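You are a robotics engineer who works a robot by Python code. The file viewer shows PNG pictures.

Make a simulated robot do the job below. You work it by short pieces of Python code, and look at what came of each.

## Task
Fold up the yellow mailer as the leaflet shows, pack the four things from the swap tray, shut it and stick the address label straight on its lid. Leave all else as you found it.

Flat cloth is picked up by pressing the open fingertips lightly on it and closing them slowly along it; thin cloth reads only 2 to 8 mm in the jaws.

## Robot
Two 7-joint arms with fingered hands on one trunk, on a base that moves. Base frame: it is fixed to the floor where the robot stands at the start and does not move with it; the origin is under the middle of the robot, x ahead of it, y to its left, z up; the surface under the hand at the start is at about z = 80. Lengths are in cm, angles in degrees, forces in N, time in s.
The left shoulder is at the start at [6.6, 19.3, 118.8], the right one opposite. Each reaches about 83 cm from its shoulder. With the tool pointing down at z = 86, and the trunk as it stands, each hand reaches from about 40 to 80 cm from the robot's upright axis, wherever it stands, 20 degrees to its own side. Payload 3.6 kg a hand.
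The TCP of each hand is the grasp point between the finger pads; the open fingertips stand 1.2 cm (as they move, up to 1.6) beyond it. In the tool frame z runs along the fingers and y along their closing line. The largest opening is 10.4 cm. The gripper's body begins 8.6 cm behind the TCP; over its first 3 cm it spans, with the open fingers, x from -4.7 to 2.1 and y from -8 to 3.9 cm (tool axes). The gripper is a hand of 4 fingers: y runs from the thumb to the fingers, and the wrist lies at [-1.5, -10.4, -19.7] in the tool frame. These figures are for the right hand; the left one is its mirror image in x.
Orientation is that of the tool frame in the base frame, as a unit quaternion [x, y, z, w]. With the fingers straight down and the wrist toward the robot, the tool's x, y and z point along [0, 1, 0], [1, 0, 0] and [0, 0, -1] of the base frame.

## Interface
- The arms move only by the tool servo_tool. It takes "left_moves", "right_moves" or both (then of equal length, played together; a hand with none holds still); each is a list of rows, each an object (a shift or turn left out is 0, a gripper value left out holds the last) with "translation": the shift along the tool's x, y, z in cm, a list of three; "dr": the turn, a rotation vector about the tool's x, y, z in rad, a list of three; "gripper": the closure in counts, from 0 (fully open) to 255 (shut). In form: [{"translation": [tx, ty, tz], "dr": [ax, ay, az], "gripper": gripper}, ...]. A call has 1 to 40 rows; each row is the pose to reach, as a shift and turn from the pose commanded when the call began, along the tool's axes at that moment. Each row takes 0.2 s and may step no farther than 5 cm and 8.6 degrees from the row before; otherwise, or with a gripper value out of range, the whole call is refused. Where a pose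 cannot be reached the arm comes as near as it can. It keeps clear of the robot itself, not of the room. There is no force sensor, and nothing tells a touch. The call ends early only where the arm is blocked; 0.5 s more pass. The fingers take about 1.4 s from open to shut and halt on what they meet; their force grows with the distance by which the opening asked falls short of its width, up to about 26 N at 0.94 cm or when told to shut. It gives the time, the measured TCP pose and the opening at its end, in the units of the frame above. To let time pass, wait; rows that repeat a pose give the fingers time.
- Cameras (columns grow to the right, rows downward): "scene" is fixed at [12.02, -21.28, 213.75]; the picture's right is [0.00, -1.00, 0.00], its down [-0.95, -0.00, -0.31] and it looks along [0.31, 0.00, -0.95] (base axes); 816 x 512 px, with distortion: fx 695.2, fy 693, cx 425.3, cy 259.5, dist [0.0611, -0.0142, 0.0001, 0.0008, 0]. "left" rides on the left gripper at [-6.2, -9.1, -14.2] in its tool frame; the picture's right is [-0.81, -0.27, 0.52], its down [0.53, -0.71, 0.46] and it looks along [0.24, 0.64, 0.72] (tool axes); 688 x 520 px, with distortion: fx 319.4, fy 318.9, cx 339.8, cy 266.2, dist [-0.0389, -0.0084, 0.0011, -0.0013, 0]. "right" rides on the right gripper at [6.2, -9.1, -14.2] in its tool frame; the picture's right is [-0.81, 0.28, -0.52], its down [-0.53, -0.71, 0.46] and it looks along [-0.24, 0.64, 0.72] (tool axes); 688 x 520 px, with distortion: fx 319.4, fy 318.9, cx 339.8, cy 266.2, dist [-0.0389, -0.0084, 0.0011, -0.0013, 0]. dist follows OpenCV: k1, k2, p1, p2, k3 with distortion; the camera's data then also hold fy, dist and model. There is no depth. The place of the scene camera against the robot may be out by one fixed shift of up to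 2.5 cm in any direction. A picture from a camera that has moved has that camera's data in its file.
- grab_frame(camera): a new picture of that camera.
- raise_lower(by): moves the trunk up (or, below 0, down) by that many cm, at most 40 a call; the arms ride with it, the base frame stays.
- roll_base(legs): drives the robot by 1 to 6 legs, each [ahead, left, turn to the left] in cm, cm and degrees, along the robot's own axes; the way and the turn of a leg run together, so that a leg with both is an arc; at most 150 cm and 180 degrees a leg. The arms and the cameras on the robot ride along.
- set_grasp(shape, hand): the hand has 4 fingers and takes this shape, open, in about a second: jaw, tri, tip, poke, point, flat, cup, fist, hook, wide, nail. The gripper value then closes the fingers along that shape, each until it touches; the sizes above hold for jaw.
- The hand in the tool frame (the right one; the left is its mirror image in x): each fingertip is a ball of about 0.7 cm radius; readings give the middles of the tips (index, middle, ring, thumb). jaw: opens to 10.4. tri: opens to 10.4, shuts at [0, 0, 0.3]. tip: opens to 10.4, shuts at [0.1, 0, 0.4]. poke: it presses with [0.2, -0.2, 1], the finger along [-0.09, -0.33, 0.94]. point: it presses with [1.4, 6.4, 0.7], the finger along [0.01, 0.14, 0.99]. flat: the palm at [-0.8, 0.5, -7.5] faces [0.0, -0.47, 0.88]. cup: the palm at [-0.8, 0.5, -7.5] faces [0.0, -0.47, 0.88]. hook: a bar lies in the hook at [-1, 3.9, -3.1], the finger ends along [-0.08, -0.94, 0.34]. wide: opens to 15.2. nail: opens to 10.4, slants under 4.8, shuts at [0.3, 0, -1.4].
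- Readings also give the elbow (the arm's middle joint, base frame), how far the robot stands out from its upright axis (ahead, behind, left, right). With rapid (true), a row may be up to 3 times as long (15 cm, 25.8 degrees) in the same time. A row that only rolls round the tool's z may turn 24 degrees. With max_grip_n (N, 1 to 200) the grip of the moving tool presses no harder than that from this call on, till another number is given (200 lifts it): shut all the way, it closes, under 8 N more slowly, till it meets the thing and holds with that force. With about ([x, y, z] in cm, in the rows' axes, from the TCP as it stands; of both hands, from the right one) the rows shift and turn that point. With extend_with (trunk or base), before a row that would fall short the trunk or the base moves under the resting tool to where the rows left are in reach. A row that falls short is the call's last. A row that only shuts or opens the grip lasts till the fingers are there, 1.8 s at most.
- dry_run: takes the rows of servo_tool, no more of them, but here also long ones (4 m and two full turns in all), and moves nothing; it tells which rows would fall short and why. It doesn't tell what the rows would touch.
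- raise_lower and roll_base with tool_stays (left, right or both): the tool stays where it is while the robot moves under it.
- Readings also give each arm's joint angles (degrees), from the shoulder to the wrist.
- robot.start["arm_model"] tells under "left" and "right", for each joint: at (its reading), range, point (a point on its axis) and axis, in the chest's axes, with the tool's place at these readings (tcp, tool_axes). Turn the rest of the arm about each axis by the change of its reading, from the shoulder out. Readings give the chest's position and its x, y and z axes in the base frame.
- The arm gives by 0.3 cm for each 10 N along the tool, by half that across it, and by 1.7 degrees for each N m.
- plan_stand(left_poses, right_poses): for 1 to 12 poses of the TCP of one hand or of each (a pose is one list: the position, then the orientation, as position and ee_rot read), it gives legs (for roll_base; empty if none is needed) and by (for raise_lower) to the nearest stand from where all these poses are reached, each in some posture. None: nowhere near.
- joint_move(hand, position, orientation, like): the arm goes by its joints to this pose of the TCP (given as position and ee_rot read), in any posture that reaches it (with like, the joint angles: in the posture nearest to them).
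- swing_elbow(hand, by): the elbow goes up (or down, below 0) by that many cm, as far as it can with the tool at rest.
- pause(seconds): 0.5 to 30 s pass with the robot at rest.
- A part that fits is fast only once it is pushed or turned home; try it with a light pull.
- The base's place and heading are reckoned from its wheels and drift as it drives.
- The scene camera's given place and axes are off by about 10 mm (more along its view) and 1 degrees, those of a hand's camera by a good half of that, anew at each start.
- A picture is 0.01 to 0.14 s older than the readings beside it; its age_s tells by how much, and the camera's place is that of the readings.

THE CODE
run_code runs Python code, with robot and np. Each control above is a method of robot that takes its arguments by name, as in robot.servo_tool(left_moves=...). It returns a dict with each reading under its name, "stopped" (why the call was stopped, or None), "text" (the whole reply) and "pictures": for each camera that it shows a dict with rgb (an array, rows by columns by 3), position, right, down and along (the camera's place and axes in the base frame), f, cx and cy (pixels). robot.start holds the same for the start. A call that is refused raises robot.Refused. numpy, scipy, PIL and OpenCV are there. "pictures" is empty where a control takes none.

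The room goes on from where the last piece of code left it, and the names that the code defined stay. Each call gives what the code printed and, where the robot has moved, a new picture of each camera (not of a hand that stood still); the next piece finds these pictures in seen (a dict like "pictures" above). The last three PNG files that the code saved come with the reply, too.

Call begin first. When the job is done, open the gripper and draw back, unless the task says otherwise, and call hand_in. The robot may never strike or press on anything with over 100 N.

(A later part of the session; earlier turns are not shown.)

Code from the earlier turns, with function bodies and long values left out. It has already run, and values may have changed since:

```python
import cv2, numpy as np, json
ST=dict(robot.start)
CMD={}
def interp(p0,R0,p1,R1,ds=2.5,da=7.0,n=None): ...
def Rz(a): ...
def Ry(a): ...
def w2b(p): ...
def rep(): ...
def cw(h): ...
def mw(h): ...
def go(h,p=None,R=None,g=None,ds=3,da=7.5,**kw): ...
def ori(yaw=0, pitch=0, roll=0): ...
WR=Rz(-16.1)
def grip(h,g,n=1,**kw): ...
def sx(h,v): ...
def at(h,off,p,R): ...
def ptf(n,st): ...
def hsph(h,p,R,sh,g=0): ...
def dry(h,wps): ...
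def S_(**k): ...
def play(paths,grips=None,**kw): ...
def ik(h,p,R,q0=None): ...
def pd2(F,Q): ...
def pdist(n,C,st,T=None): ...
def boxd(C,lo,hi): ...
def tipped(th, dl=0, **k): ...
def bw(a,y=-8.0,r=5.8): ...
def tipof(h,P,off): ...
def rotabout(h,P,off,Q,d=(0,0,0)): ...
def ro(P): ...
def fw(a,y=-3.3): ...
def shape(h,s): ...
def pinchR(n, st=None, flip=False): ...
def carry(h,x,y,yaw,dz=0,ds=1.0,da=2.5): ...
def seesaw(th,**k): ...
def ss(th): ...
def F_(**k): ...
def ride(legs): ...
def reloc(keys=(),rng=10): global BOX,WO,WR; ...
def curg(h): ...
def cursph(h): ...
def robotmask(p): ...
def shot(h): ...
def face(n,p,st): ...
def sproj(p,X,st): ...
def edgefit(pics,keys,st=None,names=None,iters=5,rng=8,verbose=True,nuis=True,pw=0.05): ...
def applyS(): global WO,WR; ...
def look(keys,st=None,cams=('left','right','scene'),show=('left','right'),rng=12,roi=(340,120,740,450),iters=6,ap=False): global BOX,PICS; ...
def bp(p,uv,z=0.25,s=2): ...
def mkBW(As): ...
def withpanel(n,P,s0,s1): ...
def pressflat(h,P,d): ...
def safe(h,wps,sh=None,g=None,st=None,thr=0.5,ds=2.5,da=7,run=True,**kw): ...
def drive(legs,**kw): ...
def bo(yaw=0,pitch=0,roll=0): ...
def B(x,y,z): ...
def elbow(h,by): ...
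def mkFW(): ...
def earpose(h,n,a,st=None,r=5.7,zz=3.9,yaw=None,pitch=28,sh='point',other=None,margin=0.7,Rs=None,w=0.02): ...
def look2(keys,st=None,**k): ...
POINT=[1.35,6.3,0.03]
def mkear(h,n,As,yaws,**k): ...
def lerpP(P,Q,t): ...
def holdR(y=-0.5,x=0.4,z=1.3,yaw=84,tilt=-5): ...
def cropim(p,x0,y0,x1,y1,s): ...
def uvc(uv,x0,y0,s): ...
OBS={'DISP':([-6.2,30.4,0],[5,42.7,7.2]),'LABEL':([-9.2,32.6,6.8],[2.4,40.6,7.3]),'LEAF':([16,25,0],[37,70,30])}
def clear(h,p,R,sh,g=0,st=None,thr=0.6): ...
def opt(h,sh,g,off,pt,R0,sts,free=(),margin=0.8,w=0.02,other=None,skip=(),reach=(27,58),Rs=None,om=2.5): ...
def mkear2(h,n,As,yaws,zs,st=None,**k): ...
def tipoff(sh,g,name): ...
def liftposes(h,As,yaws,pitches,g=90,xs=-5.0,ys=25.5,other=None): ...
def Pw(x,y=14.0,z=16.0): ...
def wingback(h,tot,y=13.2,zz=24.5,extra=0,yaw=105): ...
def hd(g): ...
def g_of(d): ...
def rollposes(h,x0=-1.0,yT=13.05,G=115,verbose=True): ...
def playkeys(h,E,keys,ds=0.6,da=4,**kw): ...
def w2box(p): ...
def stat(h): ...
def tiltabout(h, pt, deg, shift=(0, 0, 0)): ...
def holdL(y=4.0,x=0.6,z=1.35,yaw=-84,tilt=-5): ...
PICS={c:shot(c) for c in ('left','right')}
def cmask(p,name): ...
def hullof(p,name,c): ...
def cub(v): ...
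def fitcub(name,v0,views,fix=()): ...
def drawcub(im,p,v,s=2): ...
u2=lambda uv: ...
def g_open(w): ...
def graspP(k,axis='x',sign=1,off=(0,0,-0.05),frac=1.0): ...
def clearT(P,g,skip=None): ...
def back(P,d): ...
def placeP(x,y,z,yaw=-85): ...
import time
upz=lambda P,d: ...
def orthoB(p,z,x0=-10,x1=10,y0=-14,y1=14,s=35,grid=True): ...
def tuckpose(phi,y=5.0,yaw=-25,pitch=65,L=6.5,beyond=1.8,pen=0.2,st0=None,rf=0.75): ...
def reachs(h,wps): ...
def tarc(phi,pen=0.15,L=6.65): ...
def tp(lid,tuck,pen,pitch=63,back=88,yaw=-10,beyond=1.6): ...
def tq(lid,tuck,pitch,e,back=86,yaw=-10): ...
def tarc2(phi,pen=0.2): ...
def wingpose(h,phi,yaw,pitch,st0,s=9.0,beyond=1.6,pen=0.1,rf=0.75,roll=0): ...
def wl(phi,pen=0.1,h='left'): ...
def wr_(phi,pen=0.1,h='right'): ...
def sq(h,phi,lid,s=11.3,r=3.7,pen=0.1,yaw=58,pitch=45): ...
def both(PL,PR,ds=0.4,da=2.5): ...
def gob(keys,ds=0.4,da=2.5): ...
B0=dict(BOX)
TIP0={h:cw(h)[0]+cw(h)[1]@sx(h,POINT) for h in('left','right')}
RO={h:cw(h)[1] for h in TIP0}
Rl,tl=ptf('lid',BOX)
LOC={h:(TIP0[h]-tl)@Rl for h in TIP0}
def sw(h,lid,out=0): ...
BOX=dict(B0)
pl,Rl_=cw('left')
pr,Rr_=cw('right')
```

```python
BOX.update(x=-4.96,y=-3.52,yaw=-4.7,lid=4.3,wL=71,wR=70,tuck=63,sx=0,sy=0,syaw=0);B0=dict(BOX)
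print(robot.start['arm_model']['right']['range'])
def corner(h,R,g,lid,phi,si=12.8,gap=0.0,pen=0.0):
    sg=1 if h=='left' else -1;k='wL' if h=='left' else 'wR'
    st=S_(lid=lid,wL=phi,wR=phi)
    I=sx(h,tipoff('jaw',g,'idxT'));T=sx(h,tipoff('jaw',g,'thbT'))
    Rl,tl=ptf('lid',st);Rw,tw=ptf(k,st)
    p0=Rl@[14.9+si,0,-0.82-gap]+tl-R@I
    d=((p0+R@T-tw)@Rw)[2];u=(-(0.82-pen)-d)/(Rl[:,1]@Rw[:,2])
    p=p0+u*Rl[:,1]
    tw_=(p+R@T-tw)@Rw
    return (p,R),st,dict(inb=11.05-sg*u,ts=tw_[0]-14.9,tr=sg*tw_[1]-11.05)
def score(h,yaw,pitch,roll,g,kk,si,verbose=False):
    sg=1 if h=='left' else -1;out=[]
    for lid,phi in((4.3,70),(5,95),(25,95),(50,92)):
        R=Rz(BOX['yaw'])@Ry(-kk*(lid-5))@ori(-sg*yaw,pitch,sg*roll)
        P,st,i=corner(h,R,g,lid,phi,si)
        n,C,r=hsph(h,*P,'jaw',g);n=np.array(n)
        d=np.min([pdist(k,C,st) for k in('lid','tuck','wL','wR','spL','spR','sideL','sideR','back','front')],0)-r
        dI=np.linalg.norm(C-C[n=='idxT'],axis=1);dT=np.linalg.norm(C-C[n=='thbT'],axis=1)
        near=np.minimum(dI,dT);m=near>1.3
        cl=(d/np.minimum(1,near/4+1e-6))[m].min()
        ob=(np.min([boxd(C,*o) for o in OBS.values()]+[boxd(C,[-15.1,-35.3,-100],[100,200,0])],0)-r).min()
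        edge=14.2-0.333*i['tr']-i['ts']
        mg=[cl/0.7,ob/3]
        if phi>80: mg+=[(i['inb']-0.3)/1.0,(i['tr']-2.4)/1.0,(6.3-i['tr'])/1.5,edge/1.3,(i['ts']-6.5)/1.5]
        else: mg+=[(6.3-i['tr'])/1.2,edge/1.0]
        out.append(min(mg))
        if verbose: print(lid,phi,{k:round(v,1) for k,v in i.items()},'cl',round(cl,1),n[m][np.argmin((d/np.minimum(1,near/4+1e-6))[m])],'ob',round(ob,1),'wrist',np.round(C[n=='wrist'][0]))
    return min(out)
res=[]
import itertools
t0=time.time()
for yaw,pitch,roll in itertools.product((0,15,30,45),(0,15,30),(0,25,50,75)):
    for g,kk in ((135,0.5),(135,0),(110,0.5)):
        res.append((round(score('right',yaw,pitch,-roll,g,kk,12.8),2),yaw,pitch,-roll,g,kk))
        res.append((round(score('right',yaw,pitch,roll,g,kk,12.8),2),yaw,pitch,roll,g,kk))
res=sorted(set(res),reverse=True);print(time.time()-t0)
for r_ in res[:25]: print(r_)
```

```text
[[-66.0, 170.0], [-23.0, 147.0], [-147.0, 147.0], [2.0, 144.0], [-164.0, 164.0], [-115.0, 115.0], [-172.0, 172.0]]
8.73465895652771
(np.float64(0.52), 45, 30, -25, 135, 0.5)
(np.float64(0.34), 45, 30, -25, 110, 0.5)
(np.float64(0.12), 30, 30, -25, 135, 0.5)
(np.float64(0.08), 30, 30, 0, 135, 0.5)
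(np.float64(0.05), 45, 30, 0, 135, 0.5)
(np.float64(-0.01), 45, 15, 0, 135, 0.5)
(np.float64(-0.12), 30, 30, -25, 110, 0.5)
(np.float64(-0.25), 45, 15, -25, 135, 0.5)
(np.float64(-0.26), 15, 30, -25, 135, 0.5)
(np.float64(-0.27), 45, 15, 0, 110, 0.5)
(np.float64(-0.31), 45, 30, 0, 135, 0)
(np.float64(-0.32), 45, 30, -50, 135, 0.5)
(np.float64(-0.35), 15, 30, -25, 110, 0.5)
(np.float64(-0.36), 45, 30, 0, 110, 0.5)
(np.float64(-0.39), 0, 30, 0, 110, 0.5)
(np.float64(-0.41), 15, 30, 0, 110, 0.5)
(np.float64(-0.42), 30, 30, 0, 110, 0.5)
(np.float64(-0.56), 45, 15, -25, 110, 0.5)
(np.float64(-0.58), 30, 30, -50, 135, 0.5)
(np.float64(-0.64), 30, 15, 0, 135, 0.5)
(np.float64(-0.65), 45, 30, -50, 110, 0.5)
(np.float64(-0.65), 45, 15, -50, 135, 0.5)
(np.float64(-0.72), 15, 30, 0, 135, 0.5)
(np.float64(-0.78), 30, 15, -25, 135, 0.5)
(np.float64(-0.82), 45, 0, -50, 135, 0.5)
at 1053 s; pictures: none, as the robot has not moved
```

```python
from scipy.optimize import minimize
best=[]
for x0 in ([45,30,-25,135,0.5,12.8],[30,45,-20,130,0.8,12],[55,40,-10,120,0.7,12],[20,40,-40,130,1.0,11.5]):
    f=lambda v:-score('right',v[0],v[1],v[2],float(np.clip(v[3],0,200)),np.clip(v[4],0,1),min(v[5],13.5))
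    x0=np.array(x0,float);sim=np.vstack([x0]+[x0+np.eye(6)[i]*[10,10,10,15,0.2,-0.8][i] for i in range(6)])
    s=minimize(f,x0,method='Nelder-Mead',options=dict(initial_simplex=sim,maxfev=220))
    print(round(-s.fun,2),np.round(s.x,2));best.append((s.fun,s.x))
    v=s.x;score('right',v[0],v[1],v[2],v[3],np.clip(v[4],0,1),min(v[5],13.5),True)
```

```text
1.5 [ 50.    16.93 -33.51 120.38   0.89  11.94]
4.3 70 {'inb': np.float64(2.3), 'ts': np.float64(10.3), 'tr': np.float64(4.5)} cl 1.8 idx ob 16.8 wrist [ -4. -34.  31.]
5 95 {'inb': np.float64(4.2), 'ts': np.float64(10.3), 'tr': np.float64(3.9)} cl 1.9 idx ob 16.7 wrist [ -4. -32.  31.]
25 95 {'inb': np.float64(4.2), 'ts': np.float64(10.5), 'tr': np.float64(4.0)} cl 2.0 idx ob 14.7 wrist [-11. -31.  28.]
50 92 {'inb': np.float64(4.0), 'ts': np.float64(10.8), 'tr': np.float64(4.1)} cl 2.1 idx ob 10.6 wrist [-19. -31.  22.]
1.5 [ 57.78  31.74 -59.67 143.34   0.98  11.2 ]
4.3 70 {'inb': np.float64(0.7), 'ts': np.float64(9.5), 'tr': np.float64(4.5)} cl 1.4 midT ob 15.0 wrist [ -3. -38.  22.]
5 95 {'inb': np.float64(2.5), 'ts': np.float64(9.5), 'tr': np.float64(3.9)} cl 1.4 midT ob 15.0 wrist [ -3. -36.  22.]
25 95 {'inb': np.float64(2.5), 'ts': np.float64(9.5), 'tr': np.float64(3.9)} cl 1.4 midT ob 13.8 wrist [ -8. -36.  20.]
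50 92 {'inb': np.float64(2.3), 'ts': np.float64(9.6), 'tr': np.float64(4.0)} cl 1.4 midT ob 9.9 wrist [-13. -35.  15.]
1.5 [ 63.5   40.64 -51.43 135.72   0.98  11.41]
4.3 70 {'inb': np.float64(0.7), 'ts': np.float64(8.8), 'tr': np.float64(4.5)} cl 2.0 midT ob 15.2 wrist [ -5. -38.  21.]
5 95 {'inb': np.float64(2.5), 'ts': np.float64(8.8), 'tr': np.float64(3.9)} cl 2.0 midT ob 15.2 wrist [ -5. -36.  21.]
25 95 {'inb': np.float64(2.5), 'ts': np.float64(8.8), 'tr': np.float64(3.9)} cl 2.0 midT ob 13.1 wrist [ -9. -36.  19.]
50 92 {'inb': np.float64(2.3), 'ts': np.float64(8.9), 'tr': np.float64(4.0)} cl 1.9 midT ob 8.9 wrist [-13. -35.  14.]
1.5 [ 36.5   15.53 -33.21 145.4    0.94  11.29]
4.3 70 {'inb': np.float64(0.7), 'ts': np.float64(10.1), 'tr': np.float64(4.5)} cl 1.8 idx ob 16.1 wrist [ -8. -33.  31.]
5 95 {'inb': np.float64(2.6), 'ts': np.float64(10.1), 'tr': np.float64(3.9)} cl 1.7 idx ob 16.2 wrist [ -8. -31.  31.]
25 95 {'inb': np.float64(2.6), 'ts': np.float64(10.2), 'tr': np.float64(3.9)} cl 1.8 midT ob 14.3 wrist [-15. -30.  27.]
50 92 {'inb': np.float64(2.4), 'ts': np.float64(10.3), 'tr': np.float64(4.0)} cl 1.7 midT ob 10.4 wrist [-22. -30.  19.]
at 1053 s; pictures: none, as the robot has not moved
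```

```python
CP=dict(yaw=46,pitch=20,roll=-30,g=130,kk=0.8,si=12.2)
def cpose(h,lid,phi,gap=0.0,pen=0.0):
    sg=1 if h=='left' else -1
    R=Rz(BOX['yaw'])@Ry(-CP['kk']*(lid-5))@ori(-sg*CP['yaw'],CP['pitch'],sg*CP['roll'])
    return corner(h,R,CP['g'],lid,phi,CP['si'],gap,pen)
for h in ('left','right'):
    print(h,score(h,CP['yaw'],CP['pitch'],CP['roll'],CP['g'],CP['kk'],CP['si'],True))
    print(dry(h,[cpose(h,l,p)[0] for l,p in [(4,65),(5,95),(20,95),(35,95),(50,92),(58,92)]]))
    for l,p in [(4,65),(30,95),(58,92)]:
        P=cpose(h,l,p)[0];print(ik(h,w2b(P[0]),WR@P[1]))
rep()
```

```text
4.3 70 {'inb': np.float64(1.7), 'ts': np.float64(10.4), 'tr': np.float64(4.5)} cl 1.7 idx ob 10.8 wrist [-2. 26. 31.]
5 95 {'inb': np.float64(3.5), 'ts': np.float64(10.4), 'tr': np.float64(3.9)} cl 1.7 idx ob 11.3 wrist [-2. 24. 31.]
25 95 {'inb': np.float64(3.5), 'ts': np.float64(10.7), 'tr': np.float64(4.0)} cl 1.9 idx ob 14.8 wrist [-9. 25. 28.]
50 92 {'inb': np.float64(3.3), 'ts': np.float64(11.1), 'tr': np.float64(4.1)} cl 2.0 midT ob 10.8 wrist [-16.  26.  21.]
left 1.2879752203386237
['every row is in reach']
(array([ 155.,  -15., -131.,   11.,   16.,   20.,  166.]), 55.51, array([-24.,   8.,  54.]))
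(array([149., -16., -60.,  11., 113., -19., -17.]), 48.65, array([-24.,   8.,  54.]))
(array([145., -18., -31.,  11.,  94., -19., -44.]), 41.35, array([-24.,   7.,  54.]))
4.3 70 {'inb': np.float64(1.7), 'ts': np.float64(10.4), 'tr': np.float64(4.5)} cl 1.7 idx ob 16.8 wrist [ -7. -33.  31.]
5 95 {'inb': np.float64(3.5), 'ts': np.float64(10.4), 'tr': np.float64(3.9)} cl 1.7 idx ob 16.8 wrist [ -7. -31.  31.]
25 95 {'inb': np.float64(3.5), 'ts': np.float64(10.7), 'tr': np.float64(4.0)} cl 1.9 idx ob 14.8 wrist [-14. -31.  28.]
50 92 {'inb': np.float64(3.3), 'ts': np.float64(11.1), 'tr': np.float64(4.1)} cl 2.0 midT ob 10.8 wrist [-21. -30.  21.]
right 1.2879752203386237
['every row is in reach']
(array([-23., 144.,  90.,  21., 122., -32.,  -4.]), 47.74, array([-28., -36.,  55.]))
(array([-23., 144.,  90.,  23., 127., -29., -23.]), 40.48, array([-28., -36.,  55.]))
(array([-24., 144.,  90.,  22., 139., -27., -49.]), 32.87, array([-27., -36.,  55.]))
left pW [-7.66 16.91 11.53] err [ 0.06  0.07 -0.05] ang 0.3 w 0.01 q [ 86.  75. -90. 105.   9.  32.  56.] elbW [-39.  48.  32.]
right pW [-10.94 -23.45  11.39] err [-0.16 -0.1  -0.2 ] ang 0.1 w 0.03 q [ 11.  52.   8. 112. 124. -44. -75.] elbW [-51. -45.  19.]
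at 1053 s; pictures: scene
```

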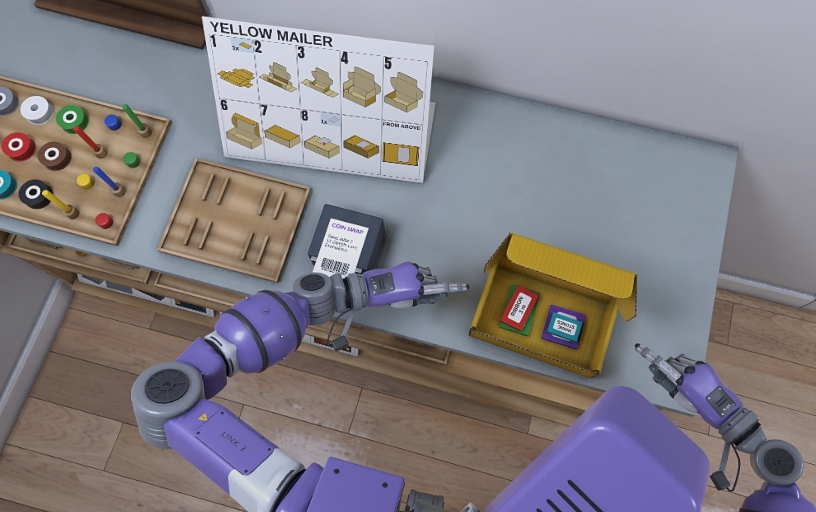

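```python
for h in ('left','right'):
    print(clear(h,*mw(h),'jaw',0,thr=1.5),clear(h,*mw(h),'jaw',130,thr=1.5))
for h in ('left','right'):
    sg=1 if h=='left' else -1
    p,R=cw(h);go(h,p+[1,sg*1.0,4],R)
    shape(h,'jaw');grip(h,CP['g'])
for h in ('left','right'):
    sg=1 if h=='left' else -1
    P=cpose(h,4.3,70,gap=0.7,pen=-0.7)[0]
    safe(h,[(P[0]+Rz(BOX['yaw'])@[0.3,sg*7,0.5],P[1]),P],thr=0.4)
    print(ST[h+'_fingertips'], tipoff('jaw',CP['g'],'idxT'),tipoff('jaw',CP['g'],'thbT'));stat(h)
rep()
look(['x','y','yaw','lid','wL','wR'],show=('left','right','scene'),rng=8)
```

```text
[] []
[] []
[[-0.51, 3.21, 0.43], [1.11, 3.33, 0.42], [2.69, 3.25, 0.09], [-0.02, -3.36, 0.29]] [0.6  3.21 0.37] [ 0.   -3.22  0.33]
w  errbox [-0.02 -0.06 -0.07] rot [-0.1 -0.  -0. ] idx [ 8.5   9.8  19.46] mid [ 9.6  10.71 18.68] thb [ 3.71 13.84 17.42]
[[0.62, 3.32, 0.41], [-1.18, 3.3, 0.42], [-2.73, 3.31, 0.04], [0.05, -3.38, 0.3]] [0.6  3.21 0.37] [ 0.   -3.22  0.33]
w  errbox [-0.09 -0.06 -0.01] rot [-0.1 -0.  -0. ] idx [ 8.42 -9.88 19.67] mid [  9.52 -10.98  18.74] thb [  3.57 -14.02  17.54]
left pW [ 2.42  8.04 18.69] err [ 0.01 -0.08 -0.  ] ang 0.1 w 5.11 q [ 124.   48. -113.   85.  -19.   33.  136.] elbW [-26.  40.  39.]
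right pW [  0.27 -16.33  18.73] err [-0.09 -0.05 -0.01] ang 0.1 w 5.1 q [ 72.  53. -37.  95. 102. -54.  -6.] elbW [-33. -44.  25.]
{'x': -5.11, 'y': -3.31, 'yaw': -4.76, 'lid': 4.2, 'wL': 71.53, 'wR': 70.85, 'sx': 0.19, 'sy': -0.33, 'syaw': -0.1} n 672 med 0.57
at 1065 s; pictures: scene, right, left, a.png, b.png, c.png
```

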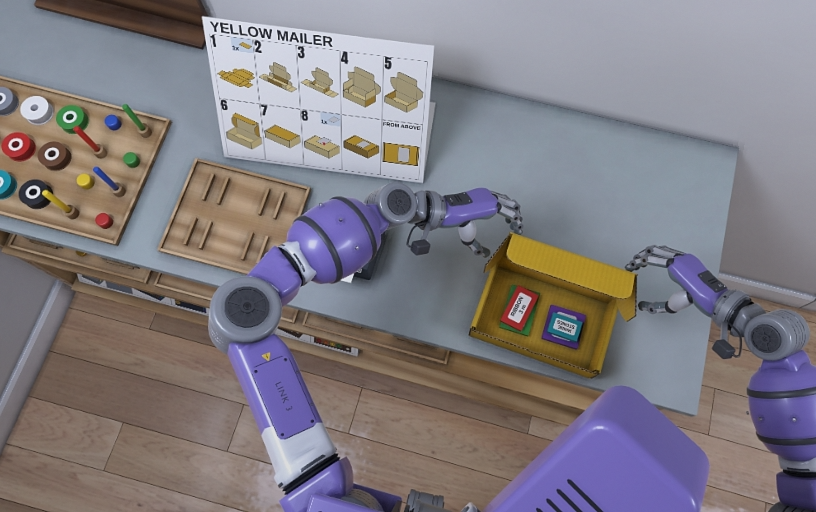

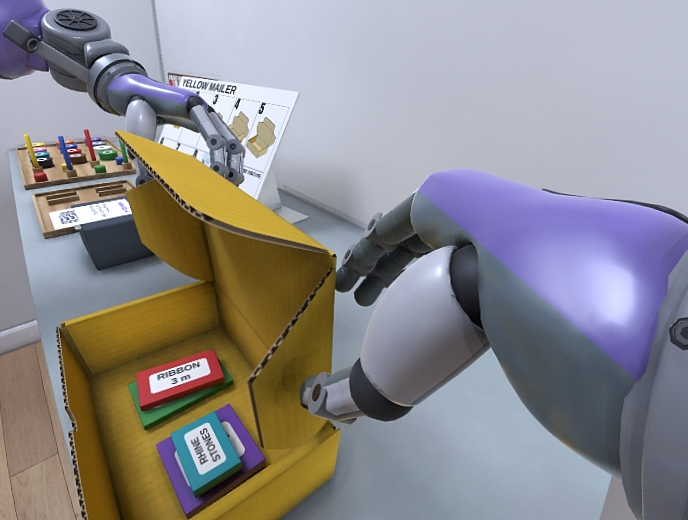

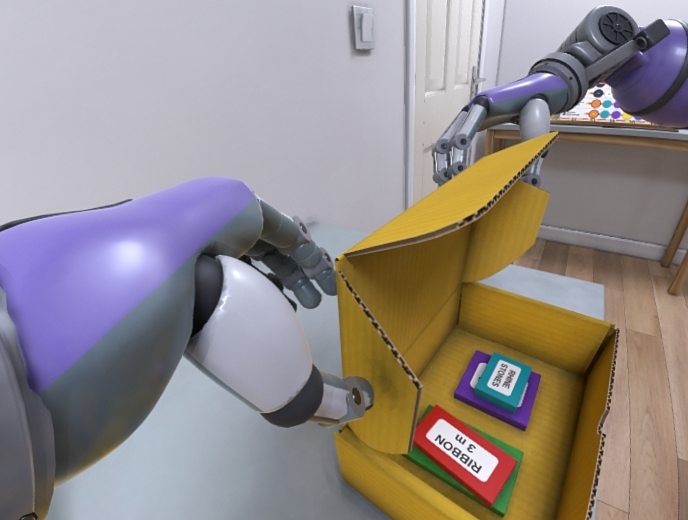

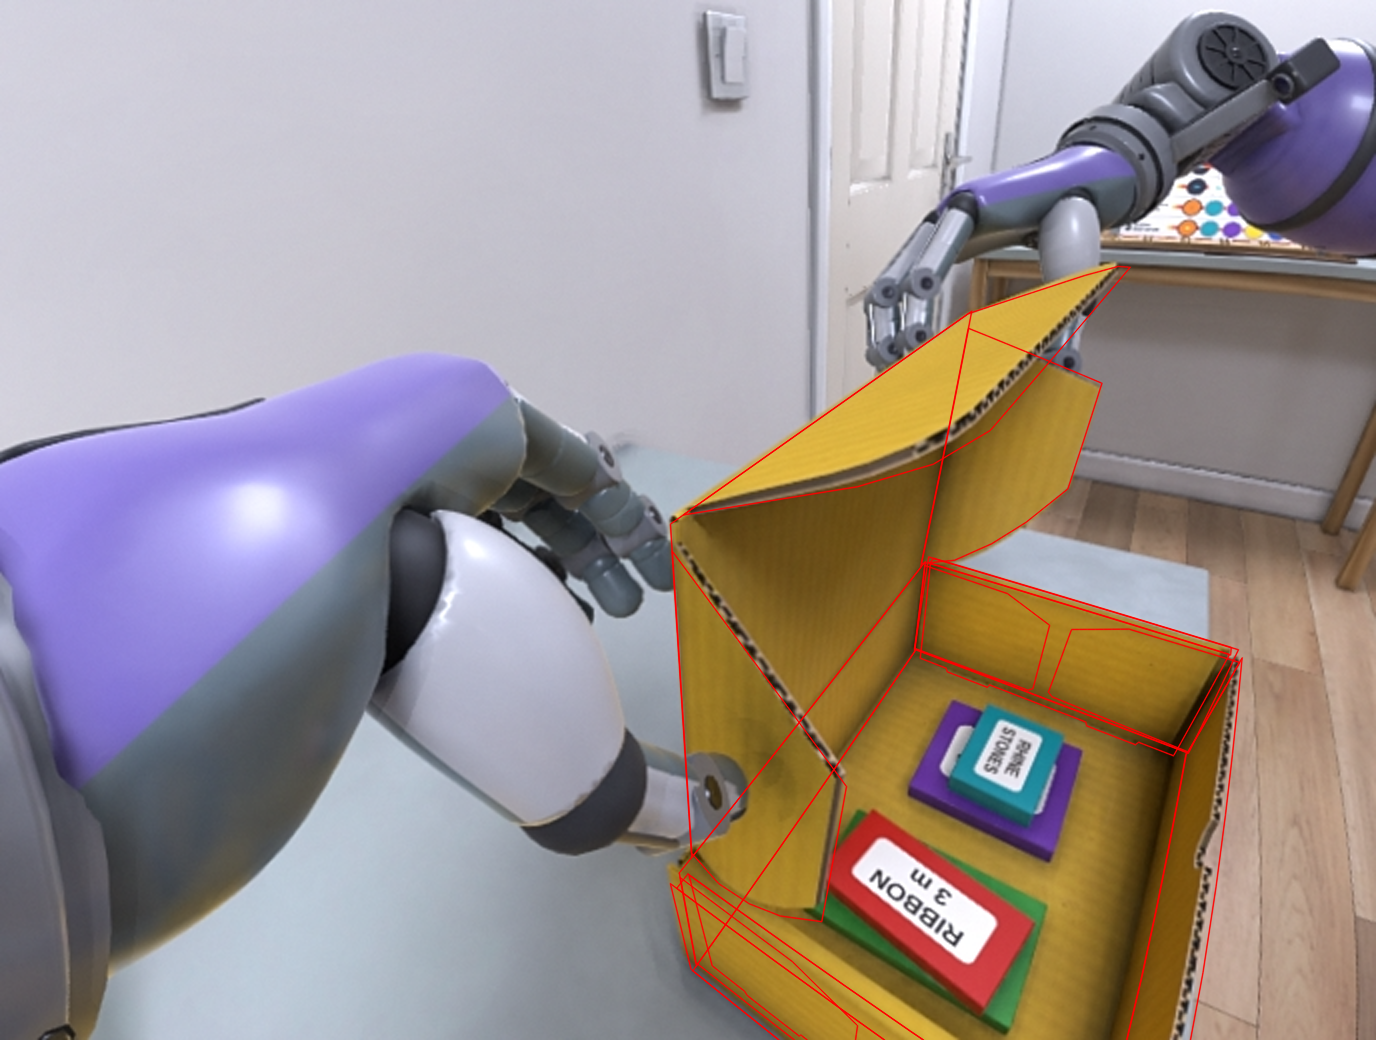

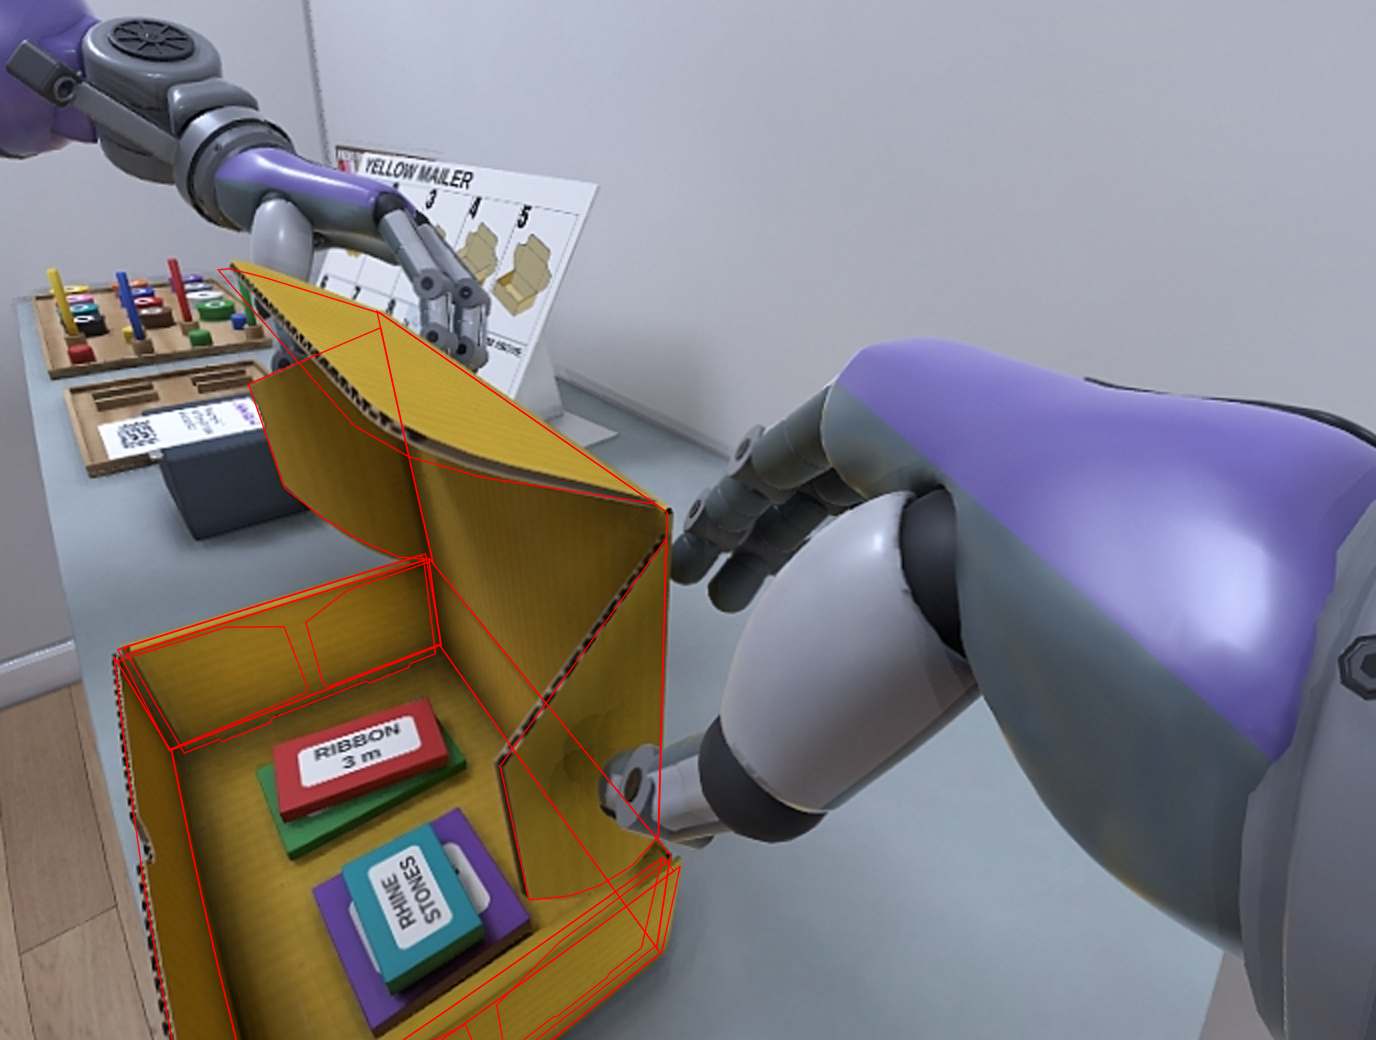

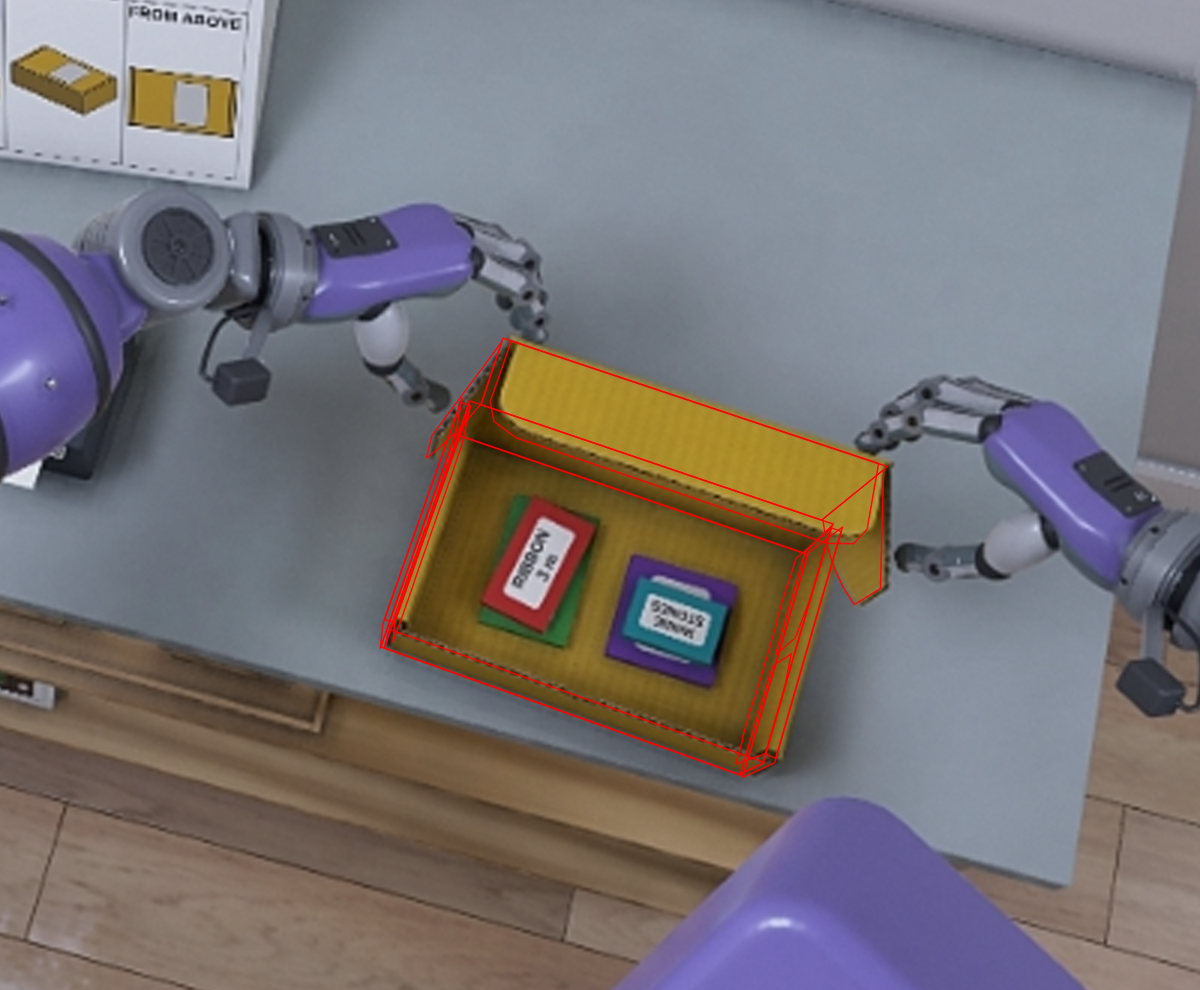

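```python
BOX.update(x=-5.05,y=-3.42,yaw=-4.75,lid=4.2,sx=0,sy=0,syaw=0);B0=dict(BOX)
def ck(l,p,gap=0,pen=0.1): return (cpose('left',l,p,gap,pen)[0],cpose('right',l,p,gap,pen)[0])
gob([ck(4.3,71,0.4,0),ck(4.3,82,0.3),ck(4.5,95,0.15)],ds=0.25,da=2)
stat('left');stat('right')
gob([ck(9,95),ck(15,95)],ds=0.3,da=2)
stat('left');stat('right')
look(['x','y','yaw','lid','wL','wR'],st=S_(lid=14,wL=95,wR=95),show=('left','right','scene'),rng=10)
```

```text
w  errbox [ 0.19 -0.02  0.08] rot [-0.1 -0.  -0.1] idx [ 8.13  7.47 19.63] mid [ 9.23  8.38 18.85] thb [ 3.56 11.52 17.52]
w  errbox [-0.27 -0.28 -0.04] rot [ 0.1  0.1 -0. ] idx [ 7.71 -7.66 19.6 ] mid [ 8.8  -8.75 18.68] thb [  3.01 -11.84  17.47]
w  errbox [ 0.18 -0.03 -0.09] rot [ 0.  -0.   0.4] idx [ 5.78  7.46 19.25] mid [ 6.98  8.38 18.65] thb [ 1.32 11.46 16.52]
w  errbox [-0.11 -0.2   0.18] rot [ 0.3  0.1 -0.2] idx [ 5.49 -7.58 19.64] mid [ 6.71 -8.67 18.88] thb [  1.15 -11.75  16.85]
{'x': -5.84, 'y': -3.23, 'yaw': -4.73, 'lid': 10.83, 'wL': 92.42, 'wR': 91.63, 'sx': 0.2, 'sy': -0.53, 'syaw': -0.83} n 640 med 0.67
at 1070 s; pictures: scene, right, left, a.png, b.png, c.png
```

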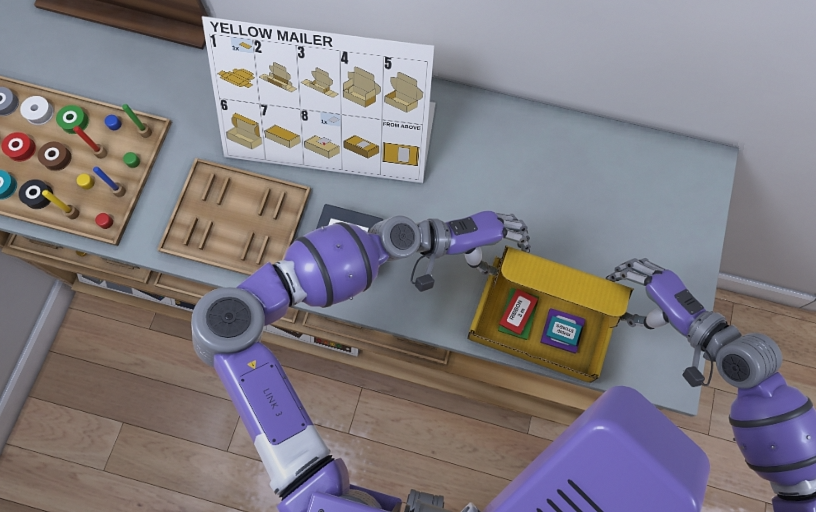

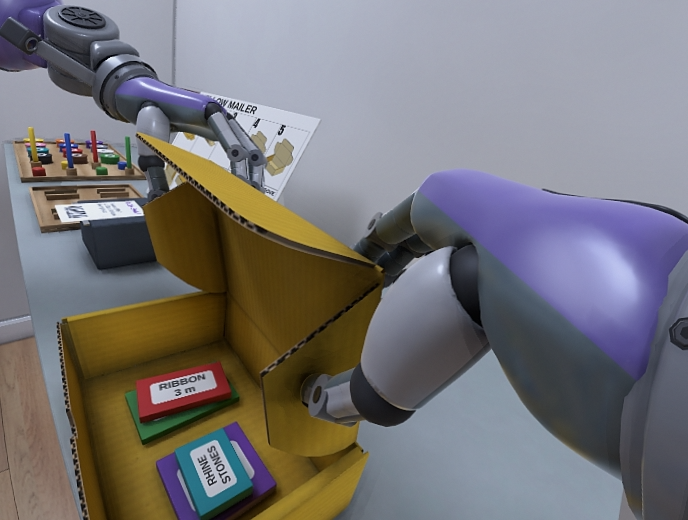

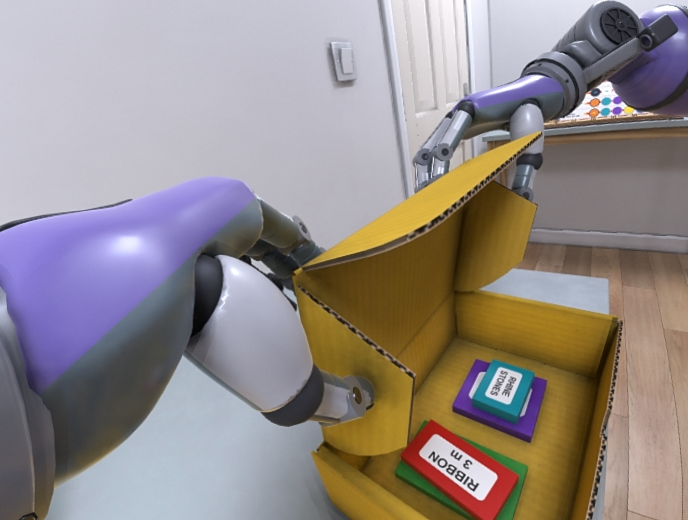

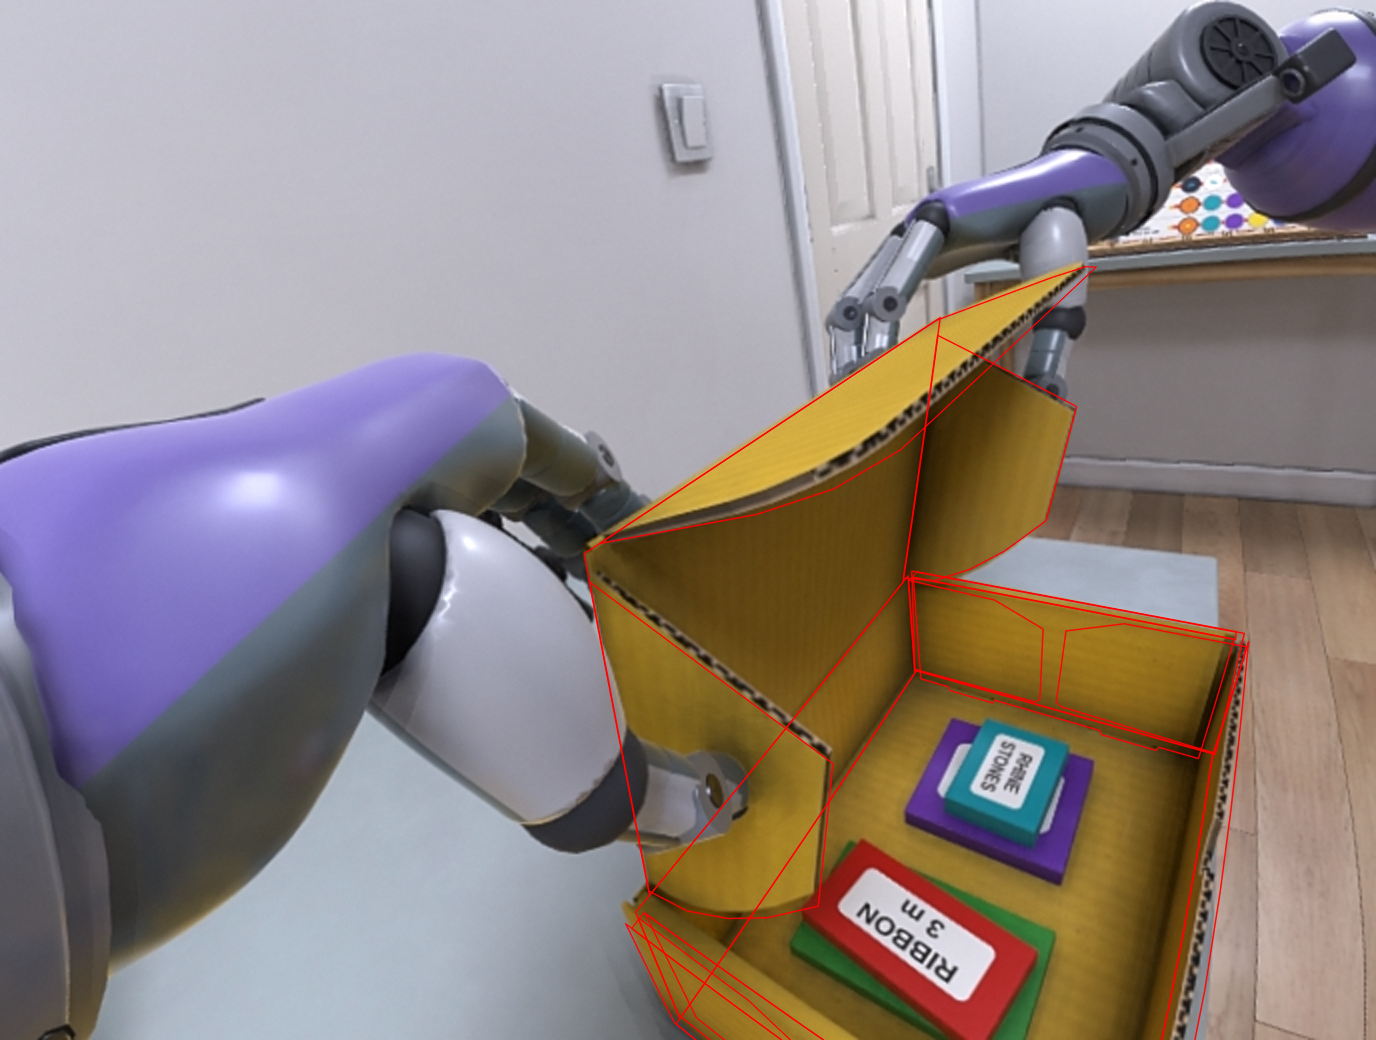

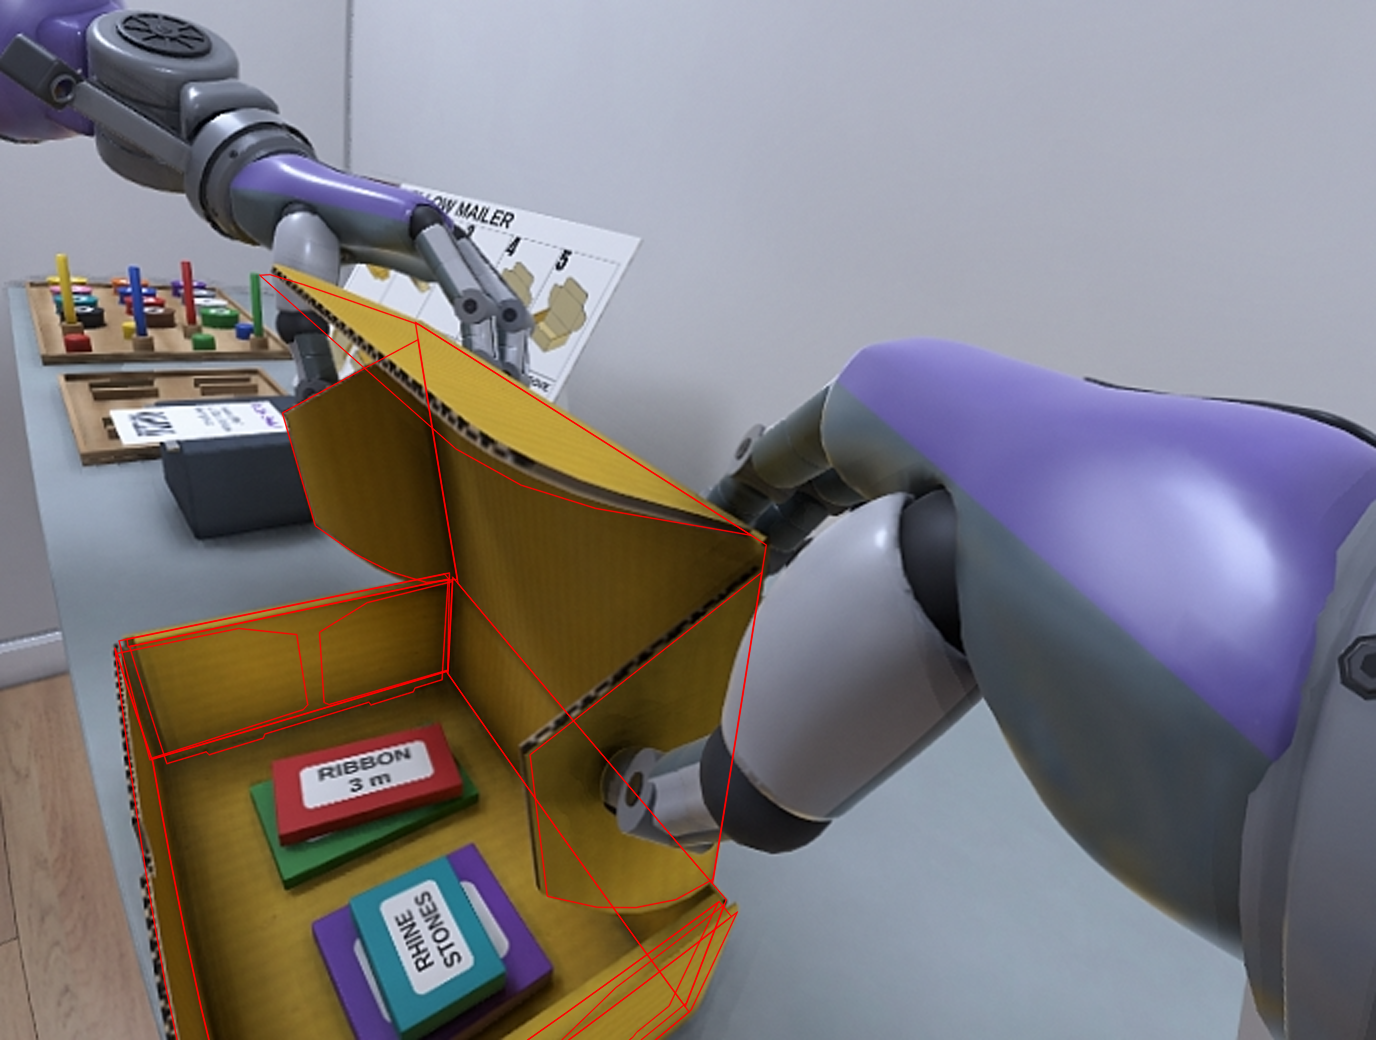

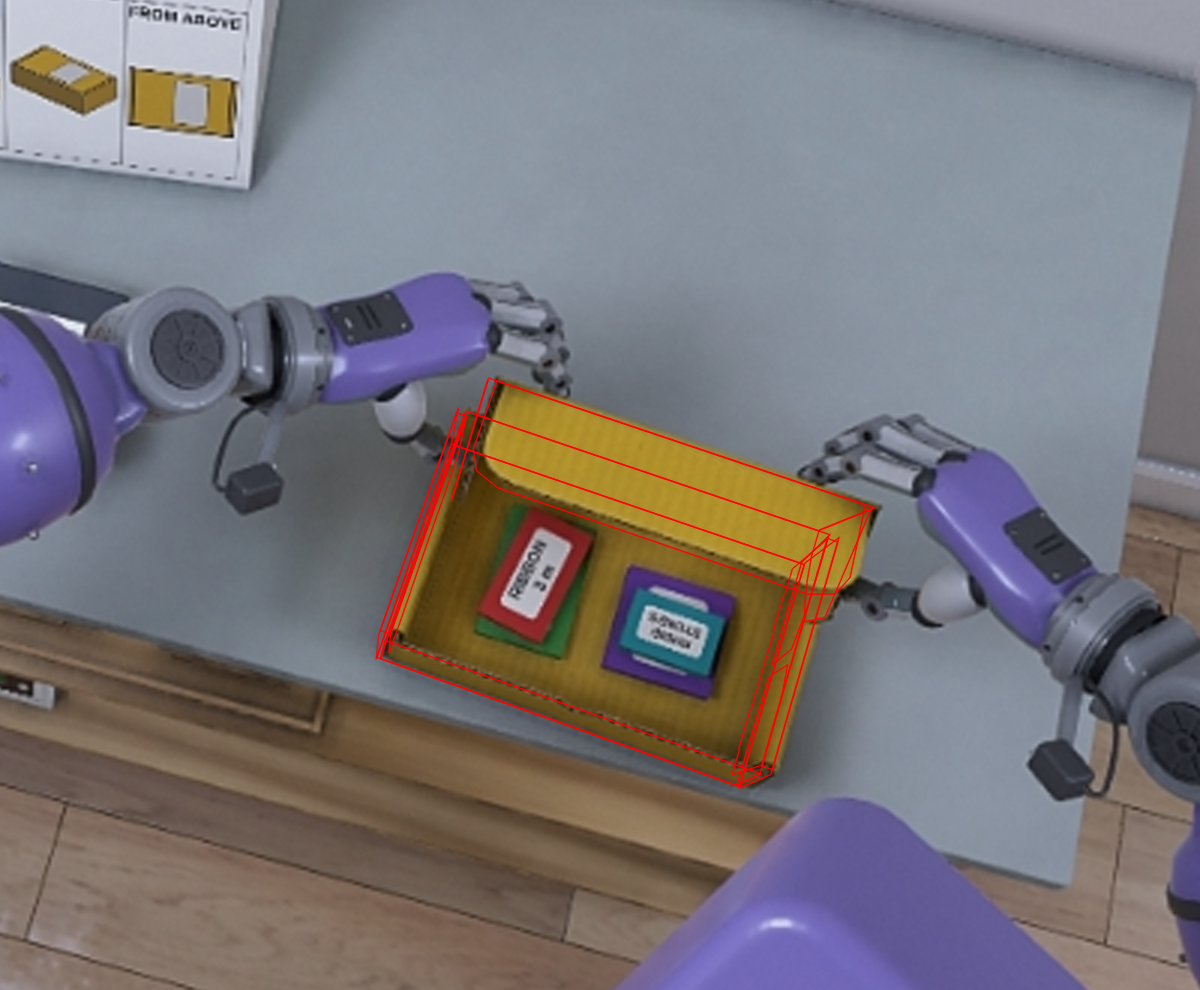

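```python
BOX.update(x=-5.72,y=-3.42,yaw=-4.95,lid=11.3,sx=0,sy=0,syaw=0);B0=dict(BOX)
print([w2box(cw(h)[0]) for h in('left','right')],[w2box(P[0]) for P in ck(11.3,95)])
def ck2(l,p,si,gap=0,pen=0.1):
    CP['si']=si;return ck(l,p,gap,pen)
gob([ck2(13,96,11.95),ck2(17,96,11.65),ck2(22,96,11.35),ck2(27,96,11.1)],ds=0.25,da=2)
stat('left');stat('right')
look(['x','y','yaw','lid','wL','wR'],st=S_(lid=25,wL=94,wR=94),show=('left','right','scene'),rng=10)
```

```text
[array([ 4.23,  9.89, 18.2 ]), array([ 4.3 , -9.75, 18.2 ])] [array([ 4.31,  9.82, 18.41]), array([ 4.31, -9.82, 18.41])]
w  errbox [0.14 0.03 0.16] rot [ 0.1  0.  -0.3] idx [ 3.77  7.42 17.8 ] mid [ 5.05  8.32 17.4 ] thb [-0.17 11.43 14.32]
w  errbox [-0.04  0.04  0.18] rot [ 0.1 -0.1  0.2] idx [ 3.57 -7.24 17.93] mid [ 4.9  -8.32 17.39] thb [ -0.41 -11.38  14.34]
{'x': -5.71, 'y': -3.11, 'yaw': -5.12, 'lid': 25.34, 'wL': 89.26, 'wR': 88.35, 'sx': -0.22, 'sy': -0.44, 'syaw': -0.03} n 633 med 0.75
at 1074 s; pictures: scene, right, left, a.png, b.png, c.png
```

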